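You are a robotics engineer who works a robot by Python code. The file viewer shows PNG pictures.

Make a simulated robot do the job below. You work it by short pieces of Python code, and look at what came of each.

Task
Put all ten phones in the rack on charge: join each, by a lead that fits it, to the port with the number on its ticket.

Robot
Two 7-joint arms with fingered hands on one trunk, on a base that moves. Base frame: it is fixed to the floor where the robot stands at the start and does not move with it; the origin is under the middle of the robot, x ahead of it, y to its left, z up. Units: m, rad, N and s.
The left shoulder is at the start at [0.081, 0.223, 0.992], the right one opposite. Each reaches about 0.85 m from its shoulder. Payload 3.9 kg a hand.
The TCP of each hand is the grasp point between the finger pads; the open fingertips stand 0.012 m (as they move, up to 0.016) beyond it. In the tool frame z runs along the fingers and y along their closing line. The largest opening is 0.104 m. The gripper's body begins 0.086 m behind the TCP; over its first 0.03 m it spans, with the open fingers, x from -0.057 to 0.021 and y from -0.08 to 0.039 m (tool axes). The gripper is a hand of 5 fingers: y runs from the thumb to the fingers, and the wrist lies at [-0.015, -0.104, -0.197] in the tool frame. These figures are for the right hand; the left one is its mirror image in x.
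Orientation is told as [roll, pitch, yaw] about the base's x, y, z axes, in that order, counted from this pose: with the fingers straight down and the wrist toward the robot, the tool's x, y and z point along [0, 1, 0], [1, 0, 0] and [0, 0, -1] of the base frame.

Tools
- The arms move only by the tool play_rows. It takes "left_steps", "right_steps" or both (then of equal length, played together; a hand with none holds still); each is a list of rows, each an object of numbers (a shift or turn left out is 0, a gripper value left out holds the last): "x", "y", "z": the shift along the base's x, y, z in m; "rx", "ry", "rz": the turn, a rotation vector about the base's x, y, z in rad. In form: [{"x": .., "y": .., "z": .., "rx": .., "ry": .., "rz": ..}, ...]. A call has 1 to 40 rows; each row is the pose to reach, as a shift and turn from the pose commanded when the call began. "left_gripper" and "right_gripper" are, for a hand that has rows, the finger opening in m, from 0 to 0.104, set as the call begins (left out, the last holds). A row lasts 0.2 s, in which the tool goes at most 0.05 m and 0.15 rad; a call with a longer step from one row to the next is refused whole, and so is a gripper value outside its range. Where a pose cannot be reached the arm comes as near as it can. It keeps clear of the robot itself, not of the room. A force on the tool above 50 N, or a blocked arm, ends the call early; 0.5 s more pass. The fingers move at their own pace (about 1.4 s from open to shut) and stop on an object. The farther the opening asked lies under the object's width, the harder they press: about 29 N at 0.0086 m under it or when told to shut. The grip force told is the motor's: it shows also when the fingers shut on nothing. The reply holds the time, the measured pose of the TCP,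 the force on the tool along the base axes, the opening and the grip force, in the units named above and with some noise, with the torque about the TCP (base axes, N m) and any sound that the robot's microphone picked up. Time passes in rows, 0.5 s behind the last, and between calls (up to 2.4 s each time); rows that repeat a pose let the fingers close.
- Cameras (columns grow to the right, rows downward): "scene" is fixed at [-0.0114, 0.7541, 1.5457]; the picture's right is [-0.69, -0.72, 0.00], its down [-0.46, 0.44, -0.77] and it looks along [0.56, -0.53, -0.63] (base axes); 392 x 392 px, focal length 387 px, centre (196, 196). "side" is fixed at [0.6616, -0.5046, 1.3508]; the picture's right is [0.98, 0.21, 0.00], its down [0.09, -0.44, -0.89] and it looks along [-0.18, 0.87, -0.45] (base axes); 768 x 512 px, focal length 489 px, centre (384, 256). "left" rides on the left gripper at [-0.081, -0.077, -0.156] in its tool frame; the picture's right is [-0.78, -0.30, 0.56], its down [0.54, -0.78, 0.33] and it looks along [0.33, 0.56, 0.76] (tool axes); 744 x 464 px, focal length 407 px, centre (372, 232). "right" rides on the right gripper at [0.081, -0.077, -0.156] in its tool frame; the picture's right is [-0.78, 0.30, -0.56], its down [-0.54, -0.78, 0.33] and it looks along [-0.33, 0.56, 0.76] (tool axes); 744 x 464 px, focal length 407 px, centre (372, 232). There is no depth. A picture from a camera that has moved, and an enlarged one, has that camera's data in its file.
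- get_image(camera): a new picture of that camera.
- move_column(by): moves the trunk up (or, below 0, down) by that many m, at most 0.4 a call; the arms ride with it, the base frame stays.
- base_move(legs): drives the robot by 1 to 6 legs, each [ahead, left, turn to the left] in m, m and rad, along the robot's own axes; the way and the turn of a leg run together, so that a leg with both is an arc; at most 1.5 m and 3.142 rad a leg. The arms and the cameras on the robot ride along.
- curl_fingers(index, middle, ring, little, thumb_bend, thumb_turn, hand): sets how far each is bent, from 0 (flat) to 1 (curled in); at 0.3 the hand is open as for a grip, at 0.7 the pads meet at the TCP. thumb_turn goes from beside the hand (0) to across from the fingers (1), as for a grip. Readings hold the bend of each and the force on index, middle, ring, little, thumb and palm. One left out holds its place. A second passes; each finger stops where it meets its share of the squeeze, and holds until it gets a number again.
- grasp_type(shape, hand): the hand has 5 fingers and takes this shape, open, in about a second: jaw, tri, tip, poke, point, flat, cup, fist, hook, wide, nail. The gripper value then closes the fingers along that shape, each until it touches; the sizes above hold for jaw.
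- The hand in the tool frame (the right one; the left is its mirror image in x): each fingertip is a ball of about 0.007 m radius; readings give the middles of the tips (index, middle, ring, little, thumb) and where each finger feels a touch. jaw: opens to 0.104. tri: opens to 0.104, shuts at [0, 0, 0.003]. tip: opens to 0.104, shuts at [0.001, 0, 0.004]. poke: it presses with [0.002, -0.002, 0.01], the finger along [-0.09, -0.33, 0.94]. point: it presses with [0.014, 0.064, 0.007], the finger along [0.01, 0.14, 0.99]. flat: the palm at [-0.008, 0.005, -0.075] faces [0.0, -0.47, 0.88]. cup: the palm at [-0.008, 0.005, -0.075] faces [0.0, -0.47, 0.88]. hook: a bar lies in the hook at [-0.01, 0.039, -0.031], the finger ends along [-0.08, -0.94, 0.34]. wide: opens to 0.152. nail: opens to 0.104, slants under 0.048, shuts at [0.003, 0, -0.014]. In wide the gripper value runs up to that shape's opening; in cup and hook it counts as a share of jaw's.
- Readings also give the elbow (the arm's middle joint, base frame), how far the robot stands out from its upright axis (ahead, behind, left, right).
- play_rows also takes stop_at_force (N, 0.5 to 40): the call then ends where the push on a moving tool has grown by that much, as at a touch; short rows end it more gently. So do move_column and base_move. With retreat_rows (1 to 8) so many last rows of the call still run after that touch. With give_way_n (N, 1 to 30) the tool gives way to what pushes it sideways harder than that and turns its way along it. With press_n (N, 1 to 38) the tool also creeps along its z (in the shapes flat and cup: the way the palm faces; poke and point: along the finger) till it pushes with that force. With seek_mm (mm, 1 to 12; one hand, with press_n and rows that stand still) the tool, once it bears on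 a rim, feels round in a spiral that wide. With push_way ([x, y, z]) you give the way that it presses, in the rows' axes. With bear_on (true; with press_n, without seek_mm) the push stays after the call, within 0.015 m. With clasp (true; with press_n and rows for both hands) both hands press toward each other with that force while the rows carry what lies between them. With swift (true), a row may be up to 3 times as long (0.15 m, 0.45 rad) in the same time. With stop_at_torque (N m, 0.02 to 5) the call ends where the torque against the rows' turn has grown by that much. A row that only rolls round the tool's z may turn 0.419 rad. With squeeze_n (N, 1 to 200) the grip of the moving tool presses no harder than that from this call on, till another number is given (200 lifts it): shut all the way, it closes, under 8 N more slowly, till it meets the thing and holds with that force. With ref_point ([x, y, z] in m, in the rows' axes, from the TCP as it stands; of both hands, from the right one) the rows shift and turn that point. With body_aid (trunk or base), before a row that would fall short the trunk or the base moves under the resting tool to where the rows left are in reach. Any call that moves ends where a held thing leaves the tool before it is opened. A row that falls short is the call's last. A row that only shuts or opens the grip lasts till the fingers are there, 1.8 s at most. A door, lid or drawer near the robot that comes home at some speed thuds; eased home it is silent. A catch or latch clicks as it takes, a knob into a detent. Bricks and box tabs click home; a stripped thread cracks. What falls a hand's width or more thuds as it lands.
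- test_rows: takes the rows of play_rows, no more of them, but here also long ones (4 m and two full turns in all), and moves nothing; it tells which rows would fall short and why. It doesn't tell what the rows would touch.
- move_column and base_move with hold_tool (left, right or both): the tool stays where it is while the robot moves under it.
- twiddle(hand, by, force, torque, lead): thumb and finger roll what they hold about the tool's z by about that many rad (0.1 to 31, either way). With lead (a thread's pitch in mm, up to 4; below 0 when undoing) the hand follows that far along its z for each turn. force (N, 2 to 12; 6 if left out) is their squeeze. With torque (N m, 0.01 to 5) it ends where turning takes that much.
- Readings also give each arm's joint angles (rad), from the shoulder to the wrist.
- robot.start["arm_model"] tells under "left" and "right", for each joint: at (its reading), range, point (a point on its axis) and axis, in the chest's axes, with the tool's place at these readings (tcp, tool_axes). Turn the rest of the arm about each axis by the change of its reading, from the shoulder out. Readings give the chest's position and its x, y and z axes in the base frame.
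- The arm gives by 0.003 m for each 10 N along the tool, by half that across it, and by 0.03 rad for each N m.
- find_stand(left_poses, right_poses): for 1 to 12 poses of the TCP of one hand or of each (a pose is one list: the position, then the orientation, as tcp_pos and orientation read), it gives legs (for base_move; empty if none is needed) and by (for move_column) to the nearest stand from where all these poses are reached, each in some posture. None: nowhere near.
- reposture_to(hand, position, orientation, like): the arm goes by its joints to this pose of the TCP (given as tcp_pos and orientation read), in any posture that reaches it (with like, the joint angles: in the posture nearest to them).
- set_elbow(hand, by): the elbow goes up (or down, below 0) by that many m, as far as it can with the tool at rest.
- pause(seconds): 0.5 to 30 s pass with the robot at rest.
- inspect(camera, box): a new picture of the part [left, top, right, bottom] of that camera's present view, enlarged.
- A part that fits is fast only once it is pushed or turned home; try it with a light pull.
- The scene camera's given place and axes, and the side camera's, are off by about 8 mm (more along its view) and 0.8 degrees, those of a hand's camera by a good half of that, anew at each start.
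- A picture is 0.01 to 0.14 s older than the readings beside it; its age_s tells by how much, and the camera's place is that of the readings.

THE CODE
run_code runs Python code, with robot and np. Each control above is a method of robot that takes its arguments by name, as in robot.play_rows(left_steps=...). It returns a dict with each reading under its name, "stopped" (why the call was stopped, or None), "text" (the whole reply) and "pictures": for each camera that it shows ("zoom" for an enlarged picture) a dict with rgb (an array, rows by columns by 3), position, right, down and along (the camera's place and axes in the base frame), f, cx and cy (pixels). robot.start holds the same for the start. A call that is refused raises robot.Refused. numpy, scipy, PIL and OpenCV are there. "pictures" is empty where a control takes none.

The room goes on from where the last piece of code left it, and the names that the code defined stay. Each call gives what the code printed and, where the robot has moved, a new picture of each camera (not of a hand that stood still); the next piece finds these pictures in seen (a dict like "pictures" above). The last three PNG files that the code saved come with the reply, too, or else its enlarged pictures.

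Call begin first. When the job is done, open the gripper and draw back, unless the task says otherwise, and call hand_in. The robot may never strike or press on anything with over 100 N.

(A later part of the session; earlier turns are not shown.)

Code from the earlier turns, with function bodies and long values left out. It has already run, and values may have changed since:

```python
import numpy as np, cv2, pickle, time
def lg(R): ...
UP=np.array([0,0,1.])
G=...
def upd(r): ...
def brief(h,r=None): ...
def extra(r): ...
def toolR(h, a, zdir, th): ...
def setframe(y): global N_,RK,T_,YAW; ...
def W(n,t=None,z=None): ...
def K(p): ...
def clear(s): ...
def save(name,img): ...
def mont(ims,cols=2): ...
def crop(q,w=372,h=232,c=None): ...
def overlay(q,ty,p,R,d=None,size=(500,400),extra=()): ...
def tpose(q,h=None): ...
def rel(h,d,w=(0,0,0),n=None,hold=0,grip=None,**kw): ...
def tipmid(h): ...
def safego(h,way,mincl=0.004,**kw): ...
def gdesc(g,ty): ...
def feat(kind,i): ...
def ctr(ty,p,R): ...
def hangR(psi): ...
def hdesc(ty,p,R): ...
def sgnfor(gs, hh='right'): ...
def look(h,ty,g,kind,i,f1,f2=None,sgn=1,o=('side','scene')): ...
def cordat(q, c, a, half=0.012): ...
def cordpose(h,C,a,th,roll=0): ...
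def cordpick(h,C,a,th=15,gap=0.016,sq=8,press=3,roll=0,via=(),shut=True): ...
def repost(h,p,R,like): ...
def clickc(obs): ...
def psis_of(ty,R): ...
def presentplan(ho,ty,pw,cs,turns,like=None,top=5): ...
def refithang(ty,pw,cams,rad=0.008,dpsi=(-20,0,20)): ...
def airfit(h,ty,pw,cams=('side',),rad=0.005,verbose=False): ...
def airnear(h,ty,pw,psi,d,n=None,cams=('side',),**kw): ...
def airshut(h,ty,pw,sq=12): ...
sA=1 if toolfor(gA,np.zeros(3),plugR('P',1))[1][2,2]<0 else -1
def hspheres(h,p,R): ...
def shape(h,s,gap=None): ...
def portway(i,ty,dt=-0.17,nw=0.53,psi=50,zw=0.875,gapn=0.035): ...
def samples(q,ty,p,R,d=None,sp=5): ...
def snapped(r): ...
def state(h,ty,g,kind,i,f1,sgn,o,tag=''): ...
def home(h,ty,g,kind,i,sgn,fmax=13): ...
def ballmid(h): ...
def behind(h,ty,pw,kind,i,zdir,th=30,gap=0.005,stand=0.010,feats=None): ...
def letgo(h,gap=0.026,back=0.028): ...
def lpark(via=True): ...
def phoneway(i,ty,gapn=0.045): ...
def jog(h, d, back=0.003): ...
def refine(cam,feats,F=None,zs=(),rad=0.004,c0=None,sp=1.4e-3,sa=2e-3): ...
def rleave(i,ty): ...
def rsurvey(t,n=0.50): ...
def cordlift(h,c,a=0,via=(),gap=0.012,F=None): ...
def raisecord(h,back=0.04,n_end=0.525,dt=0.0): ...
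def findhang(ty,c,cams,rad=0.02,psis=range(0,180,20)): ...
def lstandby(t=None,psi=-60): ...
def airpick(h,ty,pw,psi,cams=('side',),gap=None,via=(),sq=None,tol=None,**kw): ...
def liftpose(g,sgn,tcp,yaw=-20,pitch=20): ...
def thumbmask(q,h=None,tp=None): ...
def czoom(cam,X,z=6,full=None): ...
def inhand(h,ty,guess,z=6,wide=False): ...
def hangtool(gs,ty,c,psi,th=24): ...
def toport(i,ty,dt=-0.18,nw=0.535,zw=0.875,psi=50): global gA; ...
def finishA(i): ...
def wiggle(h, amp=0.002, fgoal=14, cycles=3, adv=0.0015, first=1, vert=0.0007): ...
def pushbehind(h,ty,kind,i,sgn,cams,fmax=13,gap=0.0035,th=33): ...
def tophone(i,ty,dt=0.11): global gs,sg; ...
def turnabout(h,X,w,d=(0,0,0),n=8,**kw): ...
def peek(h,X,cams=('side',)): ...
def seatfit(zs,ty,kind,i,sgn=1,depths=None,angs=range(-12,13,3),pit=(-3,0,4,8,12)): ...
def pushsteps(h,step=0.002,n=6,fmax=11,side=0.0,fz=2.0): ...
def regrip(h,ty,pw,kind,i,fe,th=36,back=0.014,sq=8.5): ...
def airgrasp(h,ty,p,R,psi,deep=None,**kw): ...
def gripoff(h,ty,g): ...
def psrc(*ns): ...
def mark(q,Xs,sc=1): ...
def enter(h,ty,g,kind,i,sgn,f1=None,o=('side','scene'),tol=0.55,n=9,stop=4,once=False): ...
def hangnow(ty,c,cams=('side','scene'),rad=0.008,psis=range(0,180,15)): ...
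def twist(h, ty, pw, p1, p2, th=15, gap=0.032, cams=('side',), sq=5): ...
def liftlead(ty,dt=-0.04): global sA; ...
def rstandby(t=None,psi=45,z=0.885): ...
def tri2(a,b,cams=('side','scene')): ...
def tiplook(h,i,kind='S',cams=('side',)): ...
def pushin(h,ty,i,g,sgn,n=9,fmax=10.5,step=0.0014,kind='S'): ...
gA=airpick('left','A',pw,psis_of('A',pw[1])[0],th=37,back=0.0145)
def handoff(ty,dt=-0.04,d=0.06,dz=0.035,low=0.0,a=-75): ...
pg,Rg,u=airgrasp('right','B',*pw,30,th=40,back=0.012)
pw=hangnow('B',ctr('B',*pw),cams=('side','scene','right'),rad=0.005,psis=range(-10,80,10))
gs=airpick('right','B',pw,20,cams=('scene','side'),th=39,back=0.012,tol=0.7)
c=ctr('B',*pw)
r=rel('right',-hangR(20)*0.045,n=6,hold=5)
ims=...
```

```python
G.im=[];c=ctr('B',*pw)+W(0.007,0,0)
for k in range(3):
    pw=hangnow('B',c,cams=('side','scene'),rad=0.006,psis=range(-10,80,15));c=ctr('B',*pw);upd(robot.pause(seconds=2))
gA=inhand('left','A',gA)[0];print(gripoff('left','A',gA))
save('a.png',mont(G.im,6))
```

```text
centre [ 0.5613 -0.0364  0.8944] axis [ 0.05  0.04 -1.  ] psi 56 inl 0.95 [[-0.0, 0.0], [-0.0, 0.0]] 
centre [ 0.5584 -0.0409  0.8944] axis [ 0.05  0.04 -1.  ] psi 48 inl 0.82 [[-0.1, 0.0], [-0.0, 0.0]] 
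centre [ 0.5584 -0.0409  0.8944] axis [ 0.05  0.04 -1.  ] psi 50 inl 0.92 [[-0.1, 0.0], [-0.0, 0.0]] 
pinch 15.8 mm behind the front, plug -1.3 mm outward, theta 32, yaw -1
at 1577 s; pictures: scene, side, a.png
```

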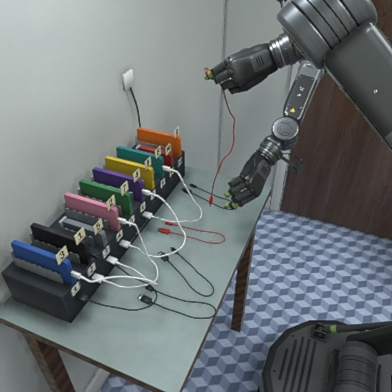

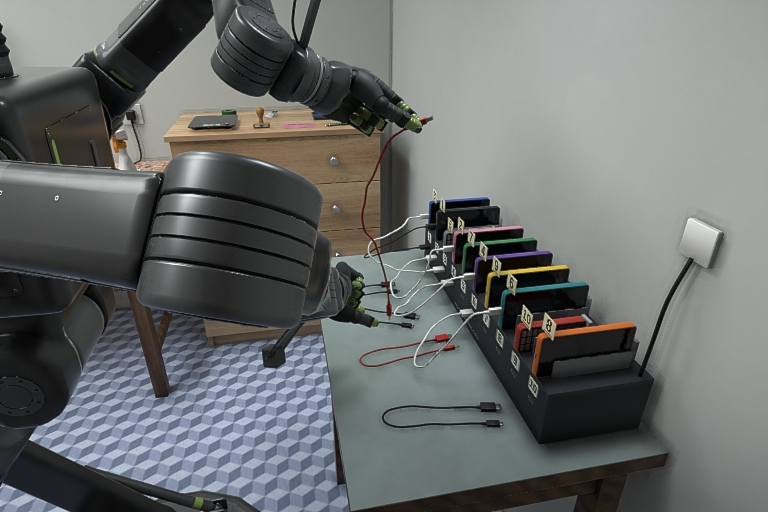

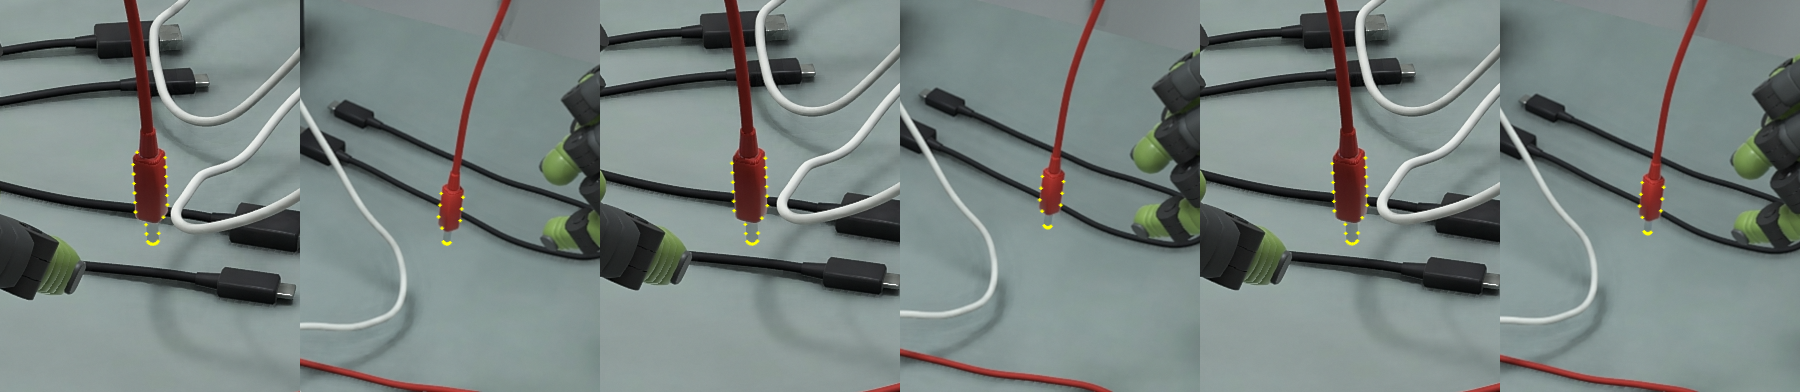

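```python
gs=airpick('right','B',pw,50,cams=('scene',),th=29,back=0.0125,tol=0.7)
print(gripoff('right','B',gs) if gs is not None else None);print(brief('right'))
```

```text
centre [ 0.5599 -0.0406  0.8939] axis [ 0.04  0.04 -1.  ] psi 53 inl 0.93 md 0.0 D [-1.2 -0.4 -0.2] to go [42.   0.3  3.5] turn 1.0
  centre [ 0.559  -0.041   0.8935] axis [ 0.04  0.03 -1.  ] psi 54 inl 0.95 md 0.6 D [-0.6 -0.2  0. ] to go [10.6 -1.  -0.5] turn 0.3
  centre [ 0.5591 -0.0419  0.8938] axis [ 0.04  0.03 -1.  ] psi 55 inl 0.97 md 0.8 D [-0.5  0.1 -0.3] to go [-0.7  0.9 -0.5] turn 0.5
  ! ['stopped in row 4 (right hand): the held thing left the tool; the commanded pose is now the measured one']
gap 0.0002 [0.0, 0.1] None
gap 0.0002 [0.1, 0.1, 0.0, 0.0, 0.2, 0.0] [[0.0034, 0.0018, 0.0047], [-0.0008, -0.0076, 0.002]] None
None
right p=[0.5295 0.1802 0.896 ] o=[-1.111  0.007  2.848] F=[-0.11, 0.03, -0.04] gap=0.0002 grip=7.2 ff=[0.1, 0.1, 0.0, 0.0, 0.2, 0.0] q=[1.169, 0.679, -1.585, 1.553, -0.579, 0.609, 0.318] stop=None
at 1585 s; pictures: scene, right, side, a.png
```

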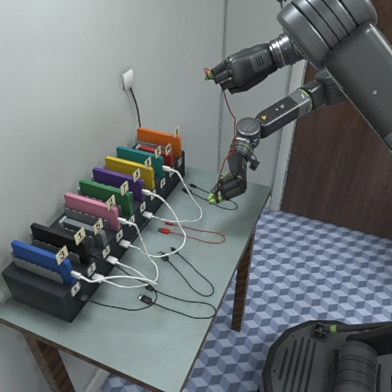

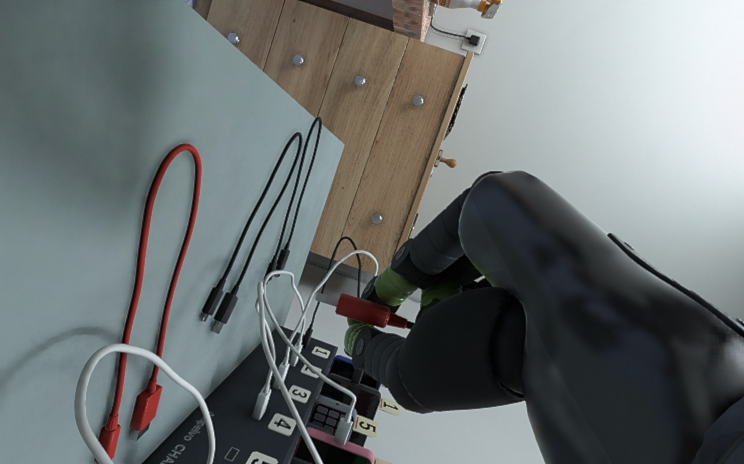

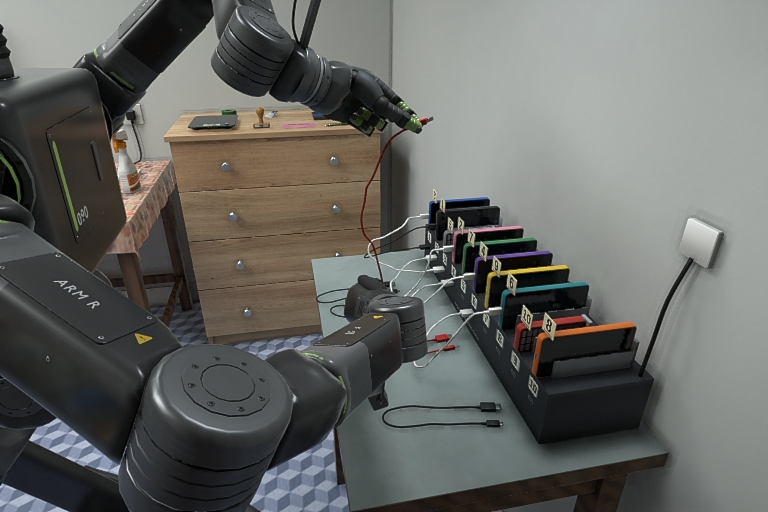

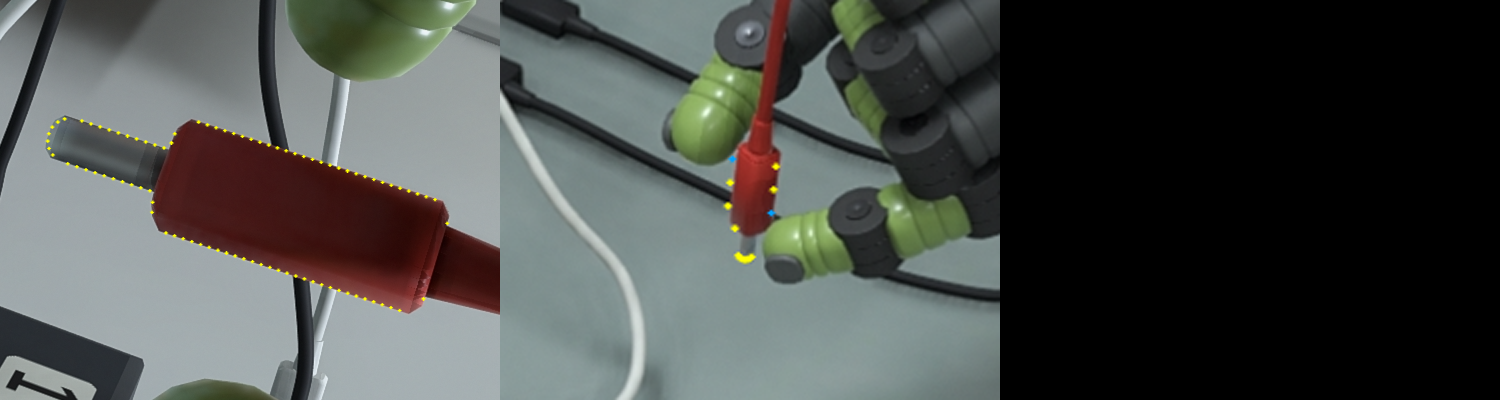

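```python
r=rel('right',[0,0,0],n=1,hold=6,grip=0.026)
psrc('airfit','airnear')
G.im=[];upd(robot.pause(seconds=2))
p,R,inf,zq,q=airfit('right','B',pw,('scene',));print(hdesc('B',p,R),inf['inl'],inf.get('D'))
save('a.png',mont(G.im,3))
```

```text
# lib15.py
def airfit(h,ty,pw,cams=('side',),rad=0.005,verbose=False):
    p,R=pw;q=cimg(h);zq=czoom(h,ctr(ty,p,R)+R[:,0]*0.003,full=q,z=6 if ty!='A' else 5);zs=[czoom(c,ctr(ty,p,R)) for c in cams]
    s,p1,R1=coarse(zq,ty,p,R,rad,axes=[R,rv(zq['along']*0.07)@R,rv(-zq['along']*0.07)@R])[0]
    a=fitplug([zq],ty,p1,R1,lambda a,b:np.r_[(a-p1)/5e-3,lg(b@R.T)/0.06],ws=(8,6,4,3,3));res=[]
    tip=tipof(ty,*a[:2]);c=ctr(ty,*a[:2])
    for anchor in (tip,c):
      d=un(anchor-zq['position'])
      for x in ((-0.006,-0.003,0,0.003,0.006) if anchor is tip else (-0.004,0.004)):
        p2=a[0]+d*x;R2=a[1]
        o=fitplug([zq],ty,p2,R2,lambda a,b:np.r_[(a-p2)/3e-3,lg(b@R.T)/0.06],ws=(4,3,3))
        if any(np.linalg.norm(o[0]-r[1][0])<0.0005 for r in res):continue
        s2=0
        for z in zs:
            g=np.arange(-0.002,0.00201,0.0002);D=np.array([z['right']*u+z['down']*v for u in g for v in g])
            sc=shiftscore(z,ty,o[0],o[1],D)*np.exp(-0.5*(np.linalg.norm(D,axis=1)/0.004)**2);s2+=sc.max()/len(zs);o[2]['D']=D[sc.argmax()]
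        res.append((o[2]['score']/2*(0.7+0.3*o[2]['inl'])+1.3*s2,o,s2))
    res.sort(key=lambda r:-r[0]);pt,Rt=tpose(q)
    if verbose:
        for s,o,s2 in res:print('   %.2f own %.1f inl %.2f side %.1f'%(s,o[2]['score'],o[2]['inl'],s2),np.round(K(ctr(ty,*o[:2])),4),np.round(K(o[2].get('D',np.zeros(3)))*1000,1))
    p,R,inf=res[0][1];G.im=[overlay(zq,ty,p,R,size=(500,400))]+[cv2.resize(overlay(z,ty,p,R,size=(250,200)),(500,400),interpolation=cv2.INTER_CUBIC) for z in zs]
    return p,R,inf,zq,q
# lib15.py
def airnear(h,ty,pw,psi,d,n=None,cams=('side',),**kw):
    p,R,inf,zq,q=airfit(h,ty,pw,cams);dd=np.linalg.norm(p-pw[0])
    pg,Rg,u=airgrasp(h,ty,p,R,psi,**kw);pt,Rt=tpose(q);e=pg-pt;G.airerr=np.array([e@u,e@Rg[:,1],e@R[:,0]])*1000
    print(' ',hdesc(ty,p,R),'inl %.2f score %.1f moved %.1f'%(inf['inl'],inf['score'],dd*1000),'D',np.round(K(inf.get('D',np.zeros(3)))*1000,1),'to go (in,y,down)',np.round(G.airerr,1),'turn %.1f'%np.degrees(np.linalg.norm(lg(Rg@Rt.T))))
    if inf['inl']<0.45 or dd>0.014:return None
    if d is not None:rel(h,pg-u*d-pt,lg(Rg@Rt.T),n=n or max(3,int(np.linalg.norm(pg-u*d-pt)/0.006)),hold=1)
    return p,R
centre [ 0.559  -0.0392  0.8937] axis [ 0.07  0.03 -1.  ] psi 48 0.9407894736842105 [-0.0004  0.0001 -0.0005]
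at 1589 s; pictures: scene, right, side, a.png
```

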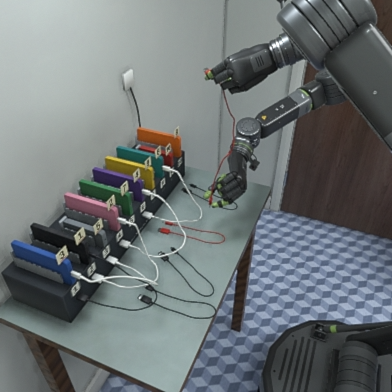

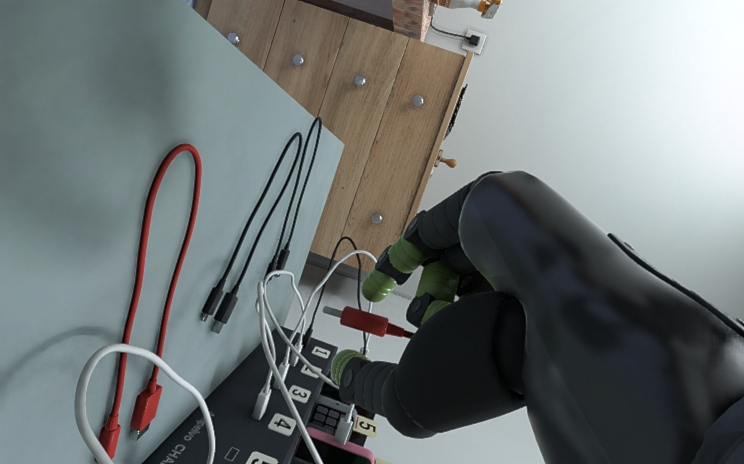

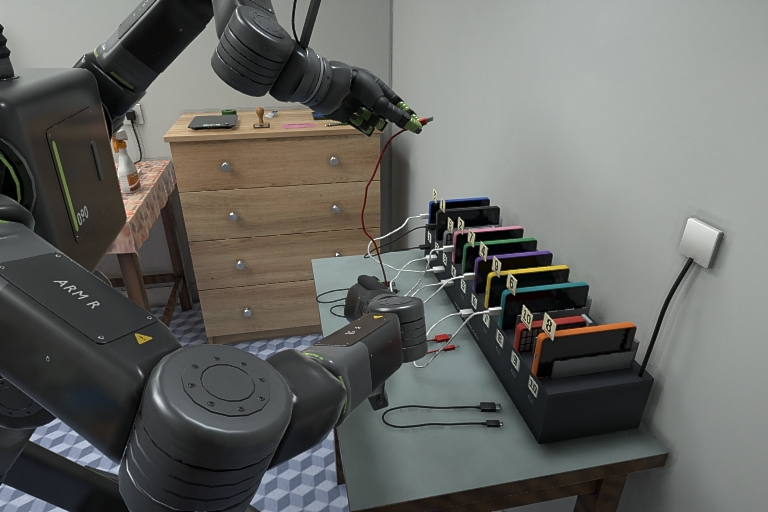

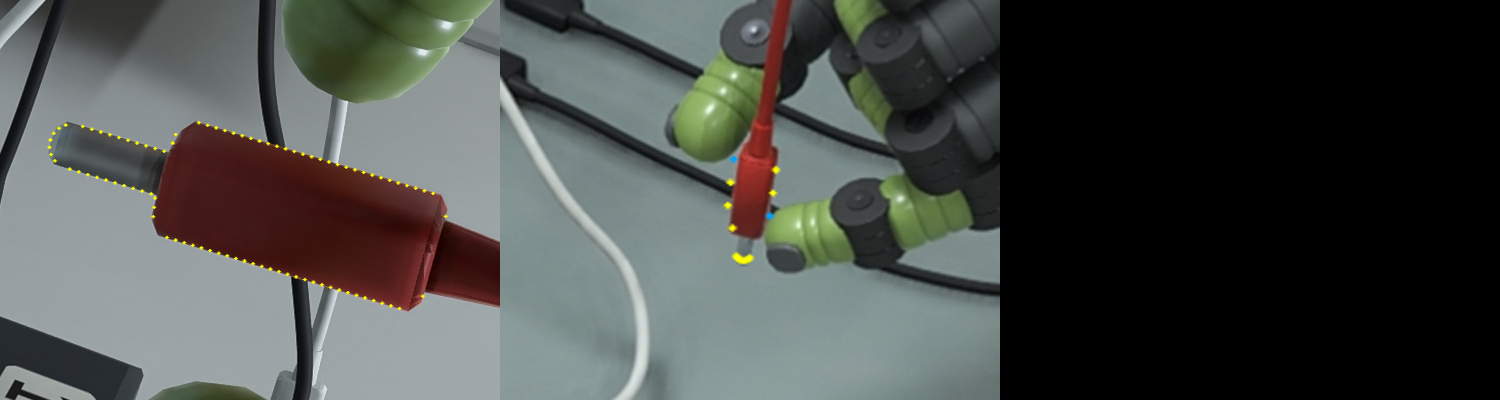

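```python
def centre(h,ty,pw,psi,cams=('scene',),tol=0.5,n=5,**kw):
    for k in range(n):
        p,R,inf,zq,q=airfit(h,ty,pw,cams);pw=(p,R);pg,Rg,u=airgrasp(h,ty,p,R,psi,**kw);pt,Rt=tpose(q);e=pg-pt;E=np.array([e@u,e@Rg[:,1],e@R[:,0]])*1000
        print(' ',hdesc(ty,p,R),'inl %.2f'%inf['inl'],'D',np.round(K(inf.get('D',np.zeros(3)))*1000,1),'to go',np.round(E,1),'turn %.1f'%np.degrees(np.linalg.norm(lg(Rg@Rt.T))))
        if (abs(E[0])<tol and abs(E[2])<1.5 and abs(E[1])<1.8) or k==n-1:break
        rel(h,e*0.8,n=3,hold=2)
    return pw
r=rel('right',[0,0,0],n=1,hold=4,grip=0.018)
pw=centre('right','B',(p,R),50,th=29,back=0.0125,deep=-0.0005)
save('a.png',mont(G.im,3))
```

```text
centre [ 0.5601 -0.0413  0.8936] axis [ 0.07  0.01 -1.  ] psi 48 inl 0.93 D [-0.2  0.5 -0.6] to go [-0.5  0.6 -0.1] turn 2.2
at 1591 s; pictures: scene, right, side, a.png
```

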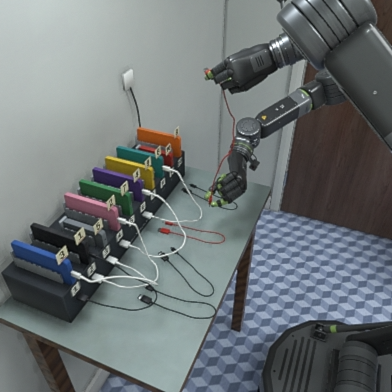

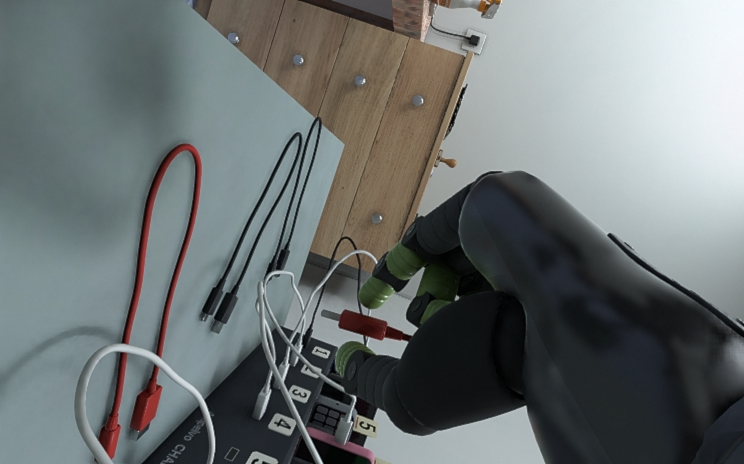

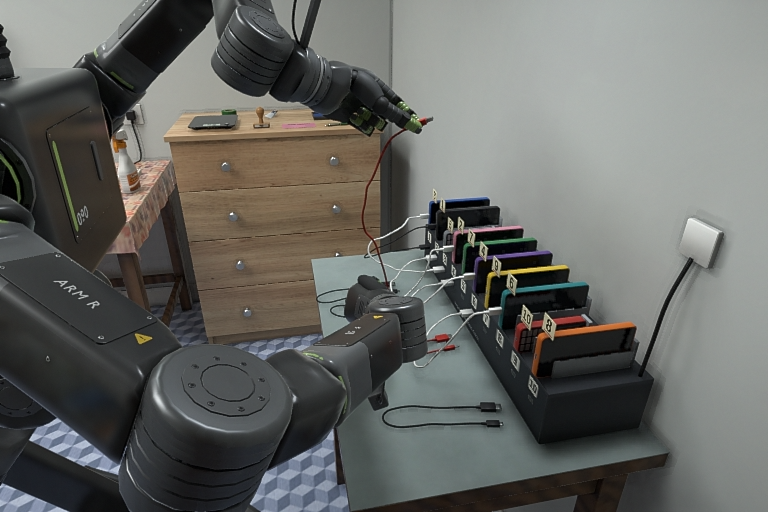

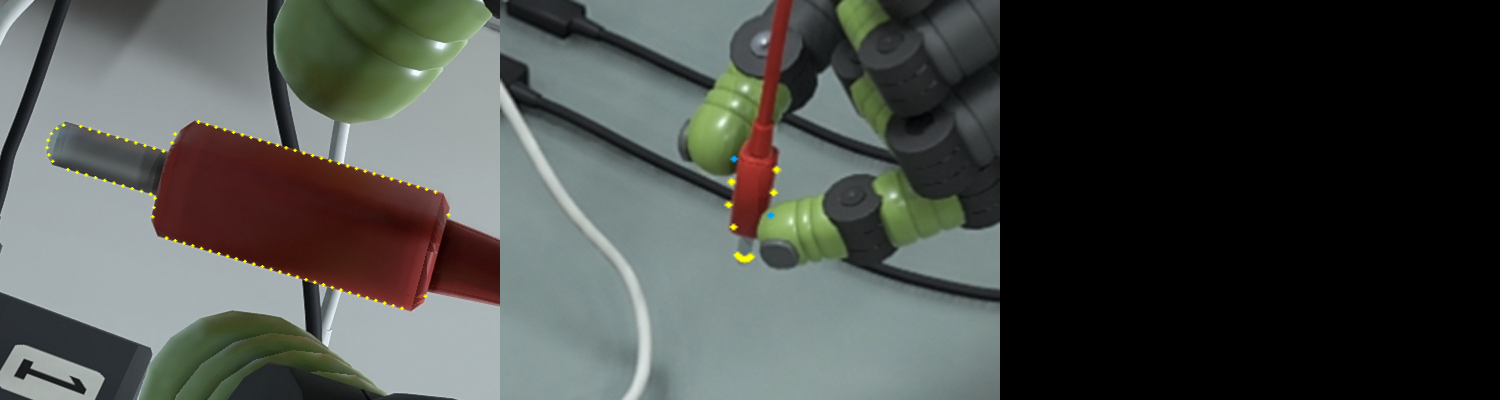

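```python
r=rel('right',-hangR(50)*0.0008,n=2,hold=2)
p,R,inf,zq,q=airfit('right','B',pw,('scene',));pw=(p,R);im=G.im;pt,Rt=tpose(q);g0=(Rt.T@(p-pt),Rt.T@R);print(gripoff('right','B',g0))
r=rel('right',[0,0,0],n=1,hold=9,grip=0.0,squeeze_n=3);print('gap',r['right_finger_gap'],r['right_finger forces'][::4],r['right_fingertips'][::4],r.get('right_touch'))
g=(g0[0]+[0,tipmid('right')[1]-ctr('B',*g0)[1],0],g0[1]);g,zq,pw_,inf=inhand('right','B',g);print(gdesc(g,'B'),'inl %.2f'%inf['inl'],gripoff('right','B',g))
save('a.png',mont(im+[overlay(zq,'B',*pw_,size=(500,400)),cv2.resize(crop(czoom('scene',ctr('B',*pw_)),125,100),(500,400),interpolation=cv2.INTER_CUBIC)],2))
```

```text
pinch 12.3 mm behind the front, plug -0.0 mm outward, theta 29, yaw -2
gap 0.0035 [2.8, 2.6] [[0.0019, 0.0084, 0.0041], [0.0007, -0.0113, 0.0032]] [[0.001, 0.0024, 0.004], None, None, None, [-0.0005, -0.005, 0.0049]]
c(tool) [ 1.  -1.3  6.1] axis [ 0.908 -0.095  0.407] y [-0.417 -0.124  0.9  ] inl 0.90 pinch 12.9 mm behind the front, plug 1.9 mm outward, theta 24, yaw -5
at 1595 s; pictures: scene, right, side, a.png
```

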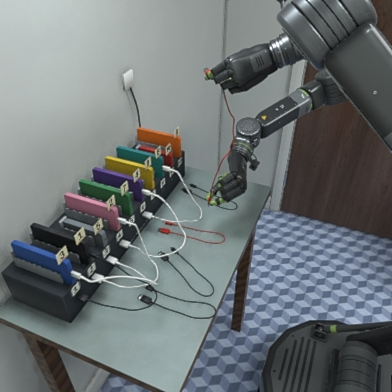

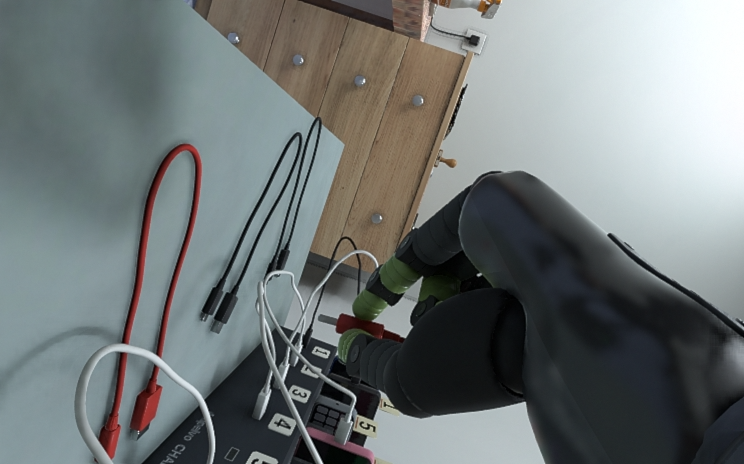

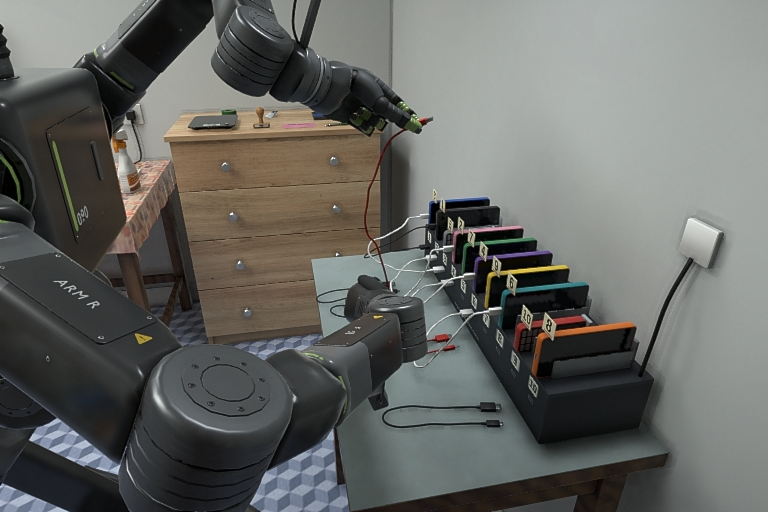

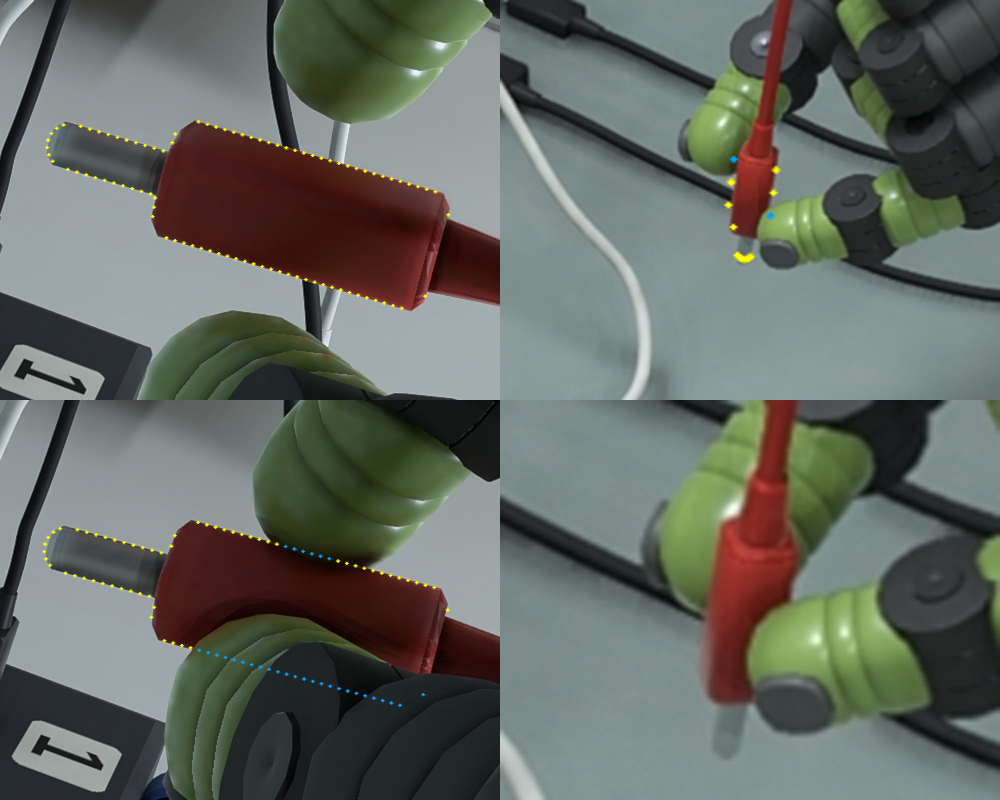

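```python
def touchavg(h,n=5,**kw):
    A=[]
    for k in range(n):
        r=rel(h,[0,0,0],n=1,hold=0,**kw);t=r.get(h+'_touch');f=np.array(r[h+'_fingertips'])
        if not t or t[0] is None or t[4] is None:print('no touch',extra(r));return None
        A.append([f[0],f[4],t[0],t[4]])
    A=np.mean(A,0)*1000;print('tips',A[:2].round(1).tolist(),'normals',(A[2:]-A[:2]).round(1).tolist(),r[h+'_finger forces'][::4]);return A
A=touchavg('right')
for sq in (4.5,6,7.5):
    A=touchavg('right',n=3,squeeze_n=sq)
    if A is None:break
    g,zq,pw_,inf=inhand('right','B',g);print(gdesc(g,'B'),'inl %.2f'%inf['inl'],gripoff('right','B',g))
save('a.png',mont([overlay(zq,'B',*pw_,size=(500,400)),cv2.resize(crop(czoom('scene',ctr('B',*pw_)),125,100),(500,400),interpolation=cv2.INTER_CUBIC)],2))
```

```text
tips [[1.9, 8.4, 4.1], [0.7, -11.3, 3.2]] normals [[-1.0, -5.7, -0.0], [-0.5, 6.3, 1.9]] [2.7, 2.5]
tips [[1.5, 9.3, 3.5], [0.8, -10.6, 3.3]] normals [[0.6, -5.5, 0.6], [-0.6, 5.3, 1.6]] [4.4, 4.2]
c(tool) [ 0.6 -0.3  6.8] axis [ 0.922 -0.111  0.371] y [-0.383 -0.119  0.916] inl 0.92 pinch 12.8 mm behind the front, plug 2.8 mm outward, theta 22, yaw -6
tips [[1.4, 8.1, 3.5], [1.3, -11.3, 3.0]] normals [[0.3, -4.1, -0.8], [-1.6, 6.3, 0.6]] [5.4, 5.6]
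c(tool) [ 0.3 -0.3  7. ] axis [ 0.914 -0.092  0.395] y [-0.404 -0.129  0.906] inl 0.92 pinch 12.5 mm behind the front, plug 3.1 mm outward, theta 23, yaw -5
tips [[1.9, 7.7, 3.6], [1.5, -10.2, 2.9]] normals [[-0.4, -3.6, -0.6], [-2.0, 5.5, 1.0]] [6.4, 6.4]
c(tool) [ 0.3 -0.2  7. ] axis [ 0.905 -0.168  0.392] y [-0.413 -0.12   0.903] inl 0.91 pinch 12.5 mm behind the front, plug 3.1 mm outward, theta 23, yaw -10
at 1600 s; pictures: scene, side, a.png
```

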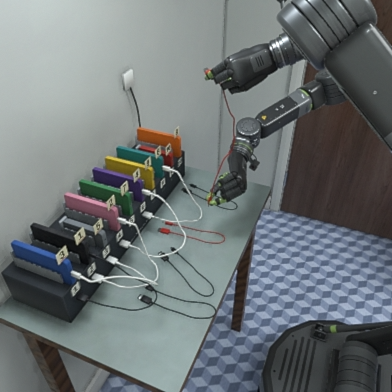

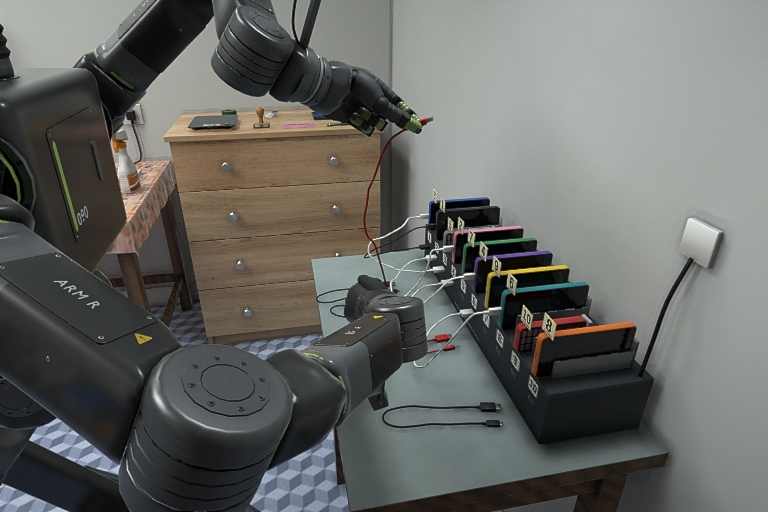

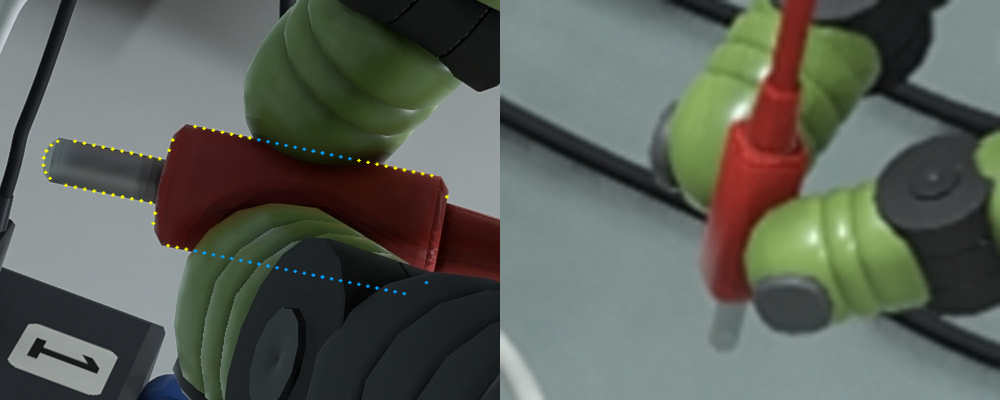

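```python
ims=[]
for k in range(2):
    p,R,inf,zq,q=airfit('right','B',pw_,('scene',));pt,Rt=tpose(q);g2=(Rt.T@(p-pt),Rt.T@R);print(gdesc(g2,'B'),'inl %.2f'%inf['inl'],gripoff('right','B',g2),inf.get('D'));ims+=G.im
    upd(robot.pause(seconds=3));print(brief('right'),G.r['right_fingertips'][::4])
save('a.png',mont(ims,2))
```

```text
c(tool) [ 0.5 -0.4  6.7] axis [ 0.903 -0.165  0.397] y [-0.419 -0.123  0.9  ] inl 0.91 pinch 12.5 mm behind the front, plug 2.7 mm outward, theta 23, yaw -9 [-0.0003 -0.0003  0.    ]
right p=[0.5295 0.1802 0.896 ] o=[-1.111  0.007  2.848] F=[-0.17, 0.02, 0.01] gap=0.0042 grip=7.6 ff=[6.7, 0.0, 0.0, 0.0, 6.7, 0.0] q=[1.169, 0.679, -1.585, 1.553, -0.579, 0.609, 0.318] stop=None [[0.0012, 0.0075, 0.0047], [0.0016, -0.0107, 0.0033]]
c(tool) [ 0.5 -0.7  6.4] axis [ 0.918 -0.115  0.379] y [-0.393 -0.128  0.911] inl 0.90 pinch 12.5 mm behind the front, plug 2.5 mm outward, theta 22, yaw -7 [ 0.0005 -0.0002  0.0006]
right p=[0.5295 0.1802 0.896 ] o=[-1.111  0.007  2.848] F=[0.05, -0.01, 0.03] gap=0.003 grip=7.5 ff=[6.7, 0.0, 0.0, 0.0, 6.7, 0.0] q=[1.169, 0.679, -1.585, 1.553, -0.579, 0.609, 0.318] stop=None [[0.0012, 0.0075, 0.0047], [0.0016, -0.0107, 0.0033]]
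at 1606 s; pictures: scene, side, a.png
```

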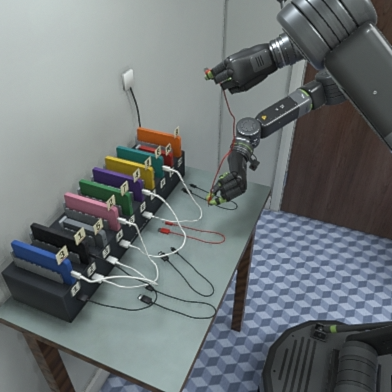

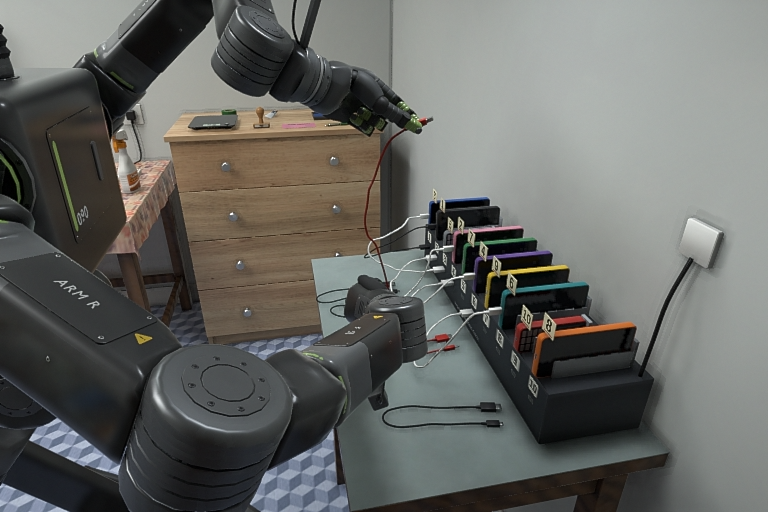

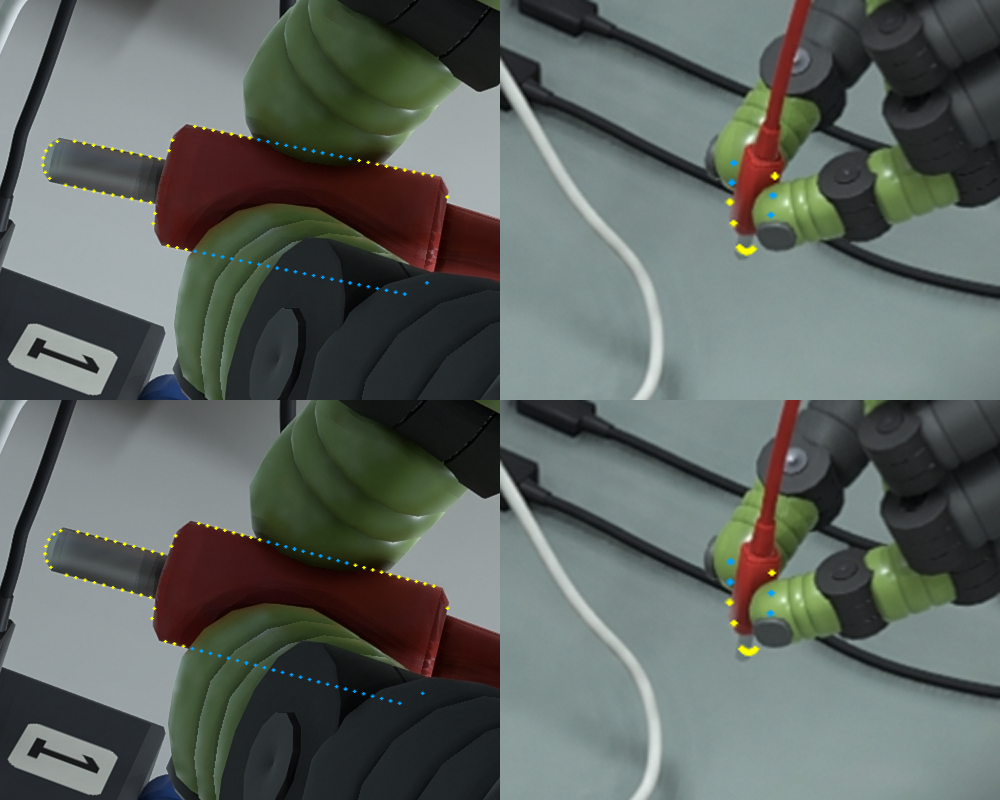

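```python
gs=g2;sg=sgnfor(gs)
for th in (18,22,26,30,35):
    Rg=toolR('right',N_,-UP,th);pg=feat('S',3)-N_*0.0125-Rg@np.array([0,0,0.0035]);hs=hspheres('right',pg,Rg);cl=clear(hs);k=np.argsort(cl)[:4]
    print(th,[(np.round(Rg.T@(hs[j,:3]-pg),3).tolist(),round(hs[j,3],3),round(cl[j],4)) for j in k])
psrc('clear','hspheres')
```

```text
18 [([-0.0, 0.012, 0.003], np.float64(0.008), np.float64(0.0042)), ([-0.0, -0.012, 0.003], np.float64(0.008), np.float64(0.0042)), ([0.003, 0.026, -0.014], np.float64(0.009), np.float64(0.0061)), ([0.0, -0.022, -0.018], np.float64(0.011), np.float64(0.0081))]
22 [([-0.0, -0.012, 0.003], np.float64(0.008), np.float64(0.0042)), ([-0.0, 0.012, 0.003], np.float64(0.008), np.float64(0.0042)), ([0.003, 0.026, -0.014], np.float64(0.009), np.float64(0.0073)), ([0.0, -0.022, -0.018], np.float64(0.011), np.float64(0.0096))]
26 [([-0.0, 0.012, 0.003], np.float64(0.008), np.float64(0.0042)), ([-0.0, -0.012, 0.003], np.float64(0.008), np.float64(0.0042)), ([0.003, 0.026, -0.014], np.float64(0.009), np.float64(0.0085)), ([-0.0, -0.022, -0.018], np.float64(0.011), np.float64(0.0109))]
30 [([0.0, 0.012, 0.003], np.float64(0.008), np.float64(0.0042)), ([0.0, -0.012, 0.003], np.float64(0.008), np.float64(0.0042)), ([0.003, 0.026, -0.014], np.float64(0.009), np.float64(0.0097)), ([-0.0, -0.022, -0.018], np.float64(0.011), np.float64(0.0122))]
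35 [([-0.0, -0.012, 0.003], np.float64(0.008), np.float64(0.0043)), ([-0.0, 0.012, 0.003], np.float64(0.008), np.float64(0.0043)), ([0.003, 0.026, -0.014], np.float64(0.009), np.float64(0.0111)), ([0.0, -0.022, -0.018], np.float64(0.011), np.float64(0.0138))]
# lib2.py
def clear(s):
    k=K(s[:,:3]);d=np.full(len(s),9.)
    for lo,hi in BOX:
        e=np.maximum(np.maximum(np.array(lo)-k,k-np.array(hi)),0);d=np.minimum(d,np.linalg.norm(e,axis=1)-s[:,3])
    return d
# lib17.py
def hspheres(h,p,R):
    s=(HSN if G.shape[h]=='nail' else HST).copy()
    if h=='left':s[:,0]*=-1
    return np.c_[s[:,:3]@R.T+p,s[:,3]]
at 1606 s; pictures: none, as the robot has not moved
```

```python
ok=toport(5,'B');print(ok,gdesc(gA,'A'),gripoff('left','A',gA))
```

```text
{'eL': 0.0, 'mL': 0.338, 'cL': 0.007, 'eR': 0.0, 'mR': 0.803, 'cR': 0.07, 'pair': 0.045, 'cab': 0.268, 'cab_end': 0.254, 'pair_end': 0.073} [ 1.39 -0.02 -2.05  0.84 -2.23  1.45 -0.24] [ 0.72  0.78 -1.04  1.61 -0.92  0.86  0.4 ]
left p=[0.5886 0.334  0.834 ] o=[-0.571 -0.039  1.996] F=[1.0, 0.0, 0.4] gap=0.0069 grip=12.0 ff=[11.9, 0.1, 0.0, 0.0, 11.8, 0.0] q=[1.459, 0.056, -2.128, 1.136, -2.185, 1.527, -0.049] stop=None
right p=[0.5317 0.1097 0.8795] o=[-1.152  0.     2.845] F=[-0.1, 0.1, -0.3] gap=0.0032 grip=7.9 ff=[6.6, 0.0, 0.0, 0.1, 6.6, 0.0] q=[1.03, 0.855, -1.499, 1.616, -0.524, 0.695, 0.136] stop=None
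True c(tool) [-3.7 -1.3  4.3] axis [-0.821 -0.003  0.571] y [-0.013 -1.    -0.024] pinch 15.5 mm behind the front, plug -1.4 mm outward, theta 35, yaw -0
at 1610 s; pictures: scene, right, left, side, 3641_zoom.png
```

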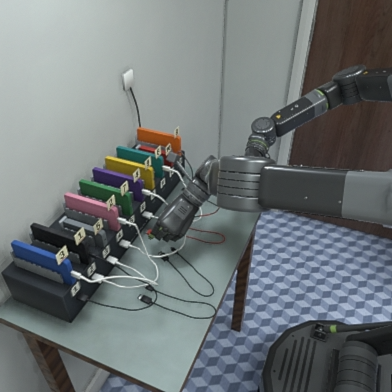

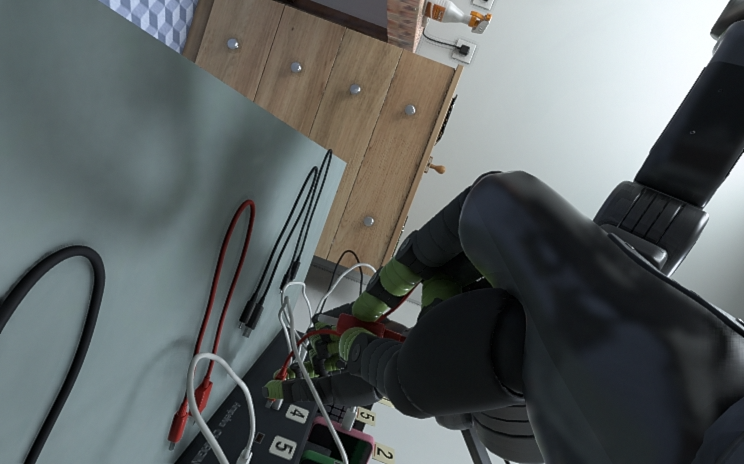

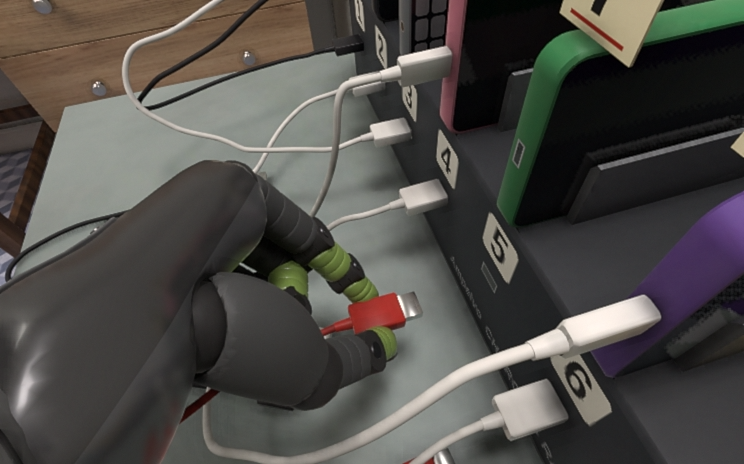

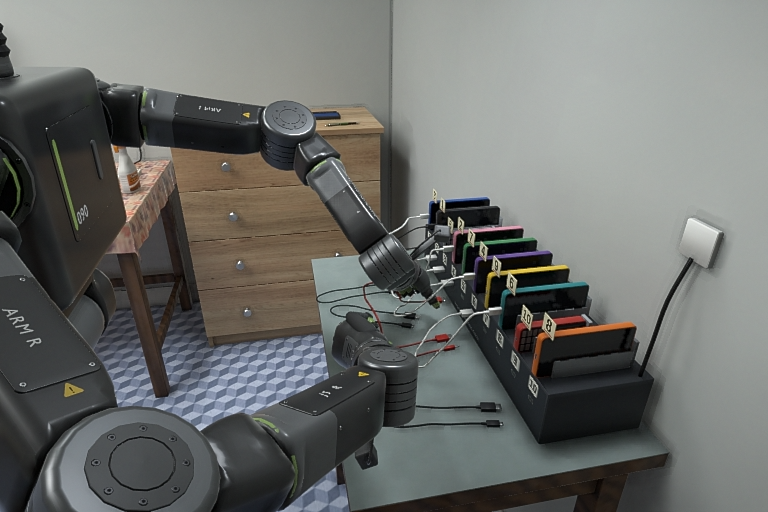

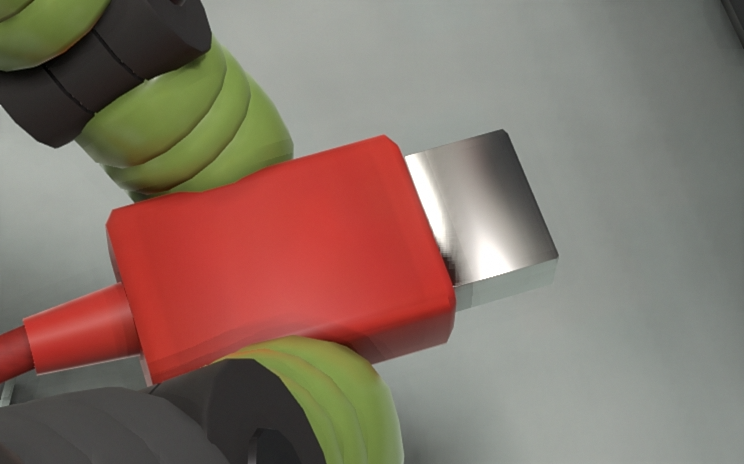

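```python
gA,ok=enter('left','A',gA,'P',5,sA,f1=[('P',5),('S',5)],o=('side','scene'),tol=0.75,n=10);print(ok)
```

```text
0 [-62.7  -0.3   2.8] tip [-37.4  -3.   -2. ] rpy [0.9 2.3 0.4] F [-0.   0.1 -0.1] ff 12.2 inl 0.77 ref 1 sl -0.2 lat 0.0 sc [5.9 7. ]
1 [-31.7   5.1   3.9] tip [-4.5  2.7  0.5] rpy [ 0.8 -0.4 -0.6] F [-0.3 -0.3 -0.2] ff 12.2 inl 0.56 ref 1 sl -2.4 lat 0.1 sc [5.3 6. ]
2 [-29.1   2.4   4.3] tip [-2.9  1.4  0.2] rpy [-1.9  0.4  1.7] F [ 0.  -0.2 -0.2] ff 12.0 inl 0.69 ref 1 sl -3.1 lat 0.0 sc [6.3 6.5]
3 [-28.8   0.8   3.2] tip [-3.5 -0.4 -1.9] rpy [2.1 1.8 0.3] F [ 0.  -0.1  0. ] ff 12.4 inl 0.83 ref 1 sl -3.7 lat 0.0 sc [5.8 5.5]
4 [-27.4   2.1   3.6] tip [-1.8  0.  -0.7] rpy [2.4 2.2 0.4] F [ 0.1 -0.2 -0. ] ff 12.3 inl 0.82 ref 1 sl -3.7 lat 0.0 sc [6.6 6.3]
  ! ["stopped in row 10 (left hand): the force on the tool changed by as much as was asked; the commanded pose now lies on the row's line, as far along as the tool got"]
5 [-22.9   0.6   2.7] tip [ 1.1 -0.1 -0.3] rpy [ 1.9  1.7 -0.2] F [-3.2  1.2  0.3] ff 13.9 inl 0.75 ref 0 sl -3.5 lat 0.4 sc [6.6 6.4]
True
at 1624 s; pictures: scene, left, side, a.png
```

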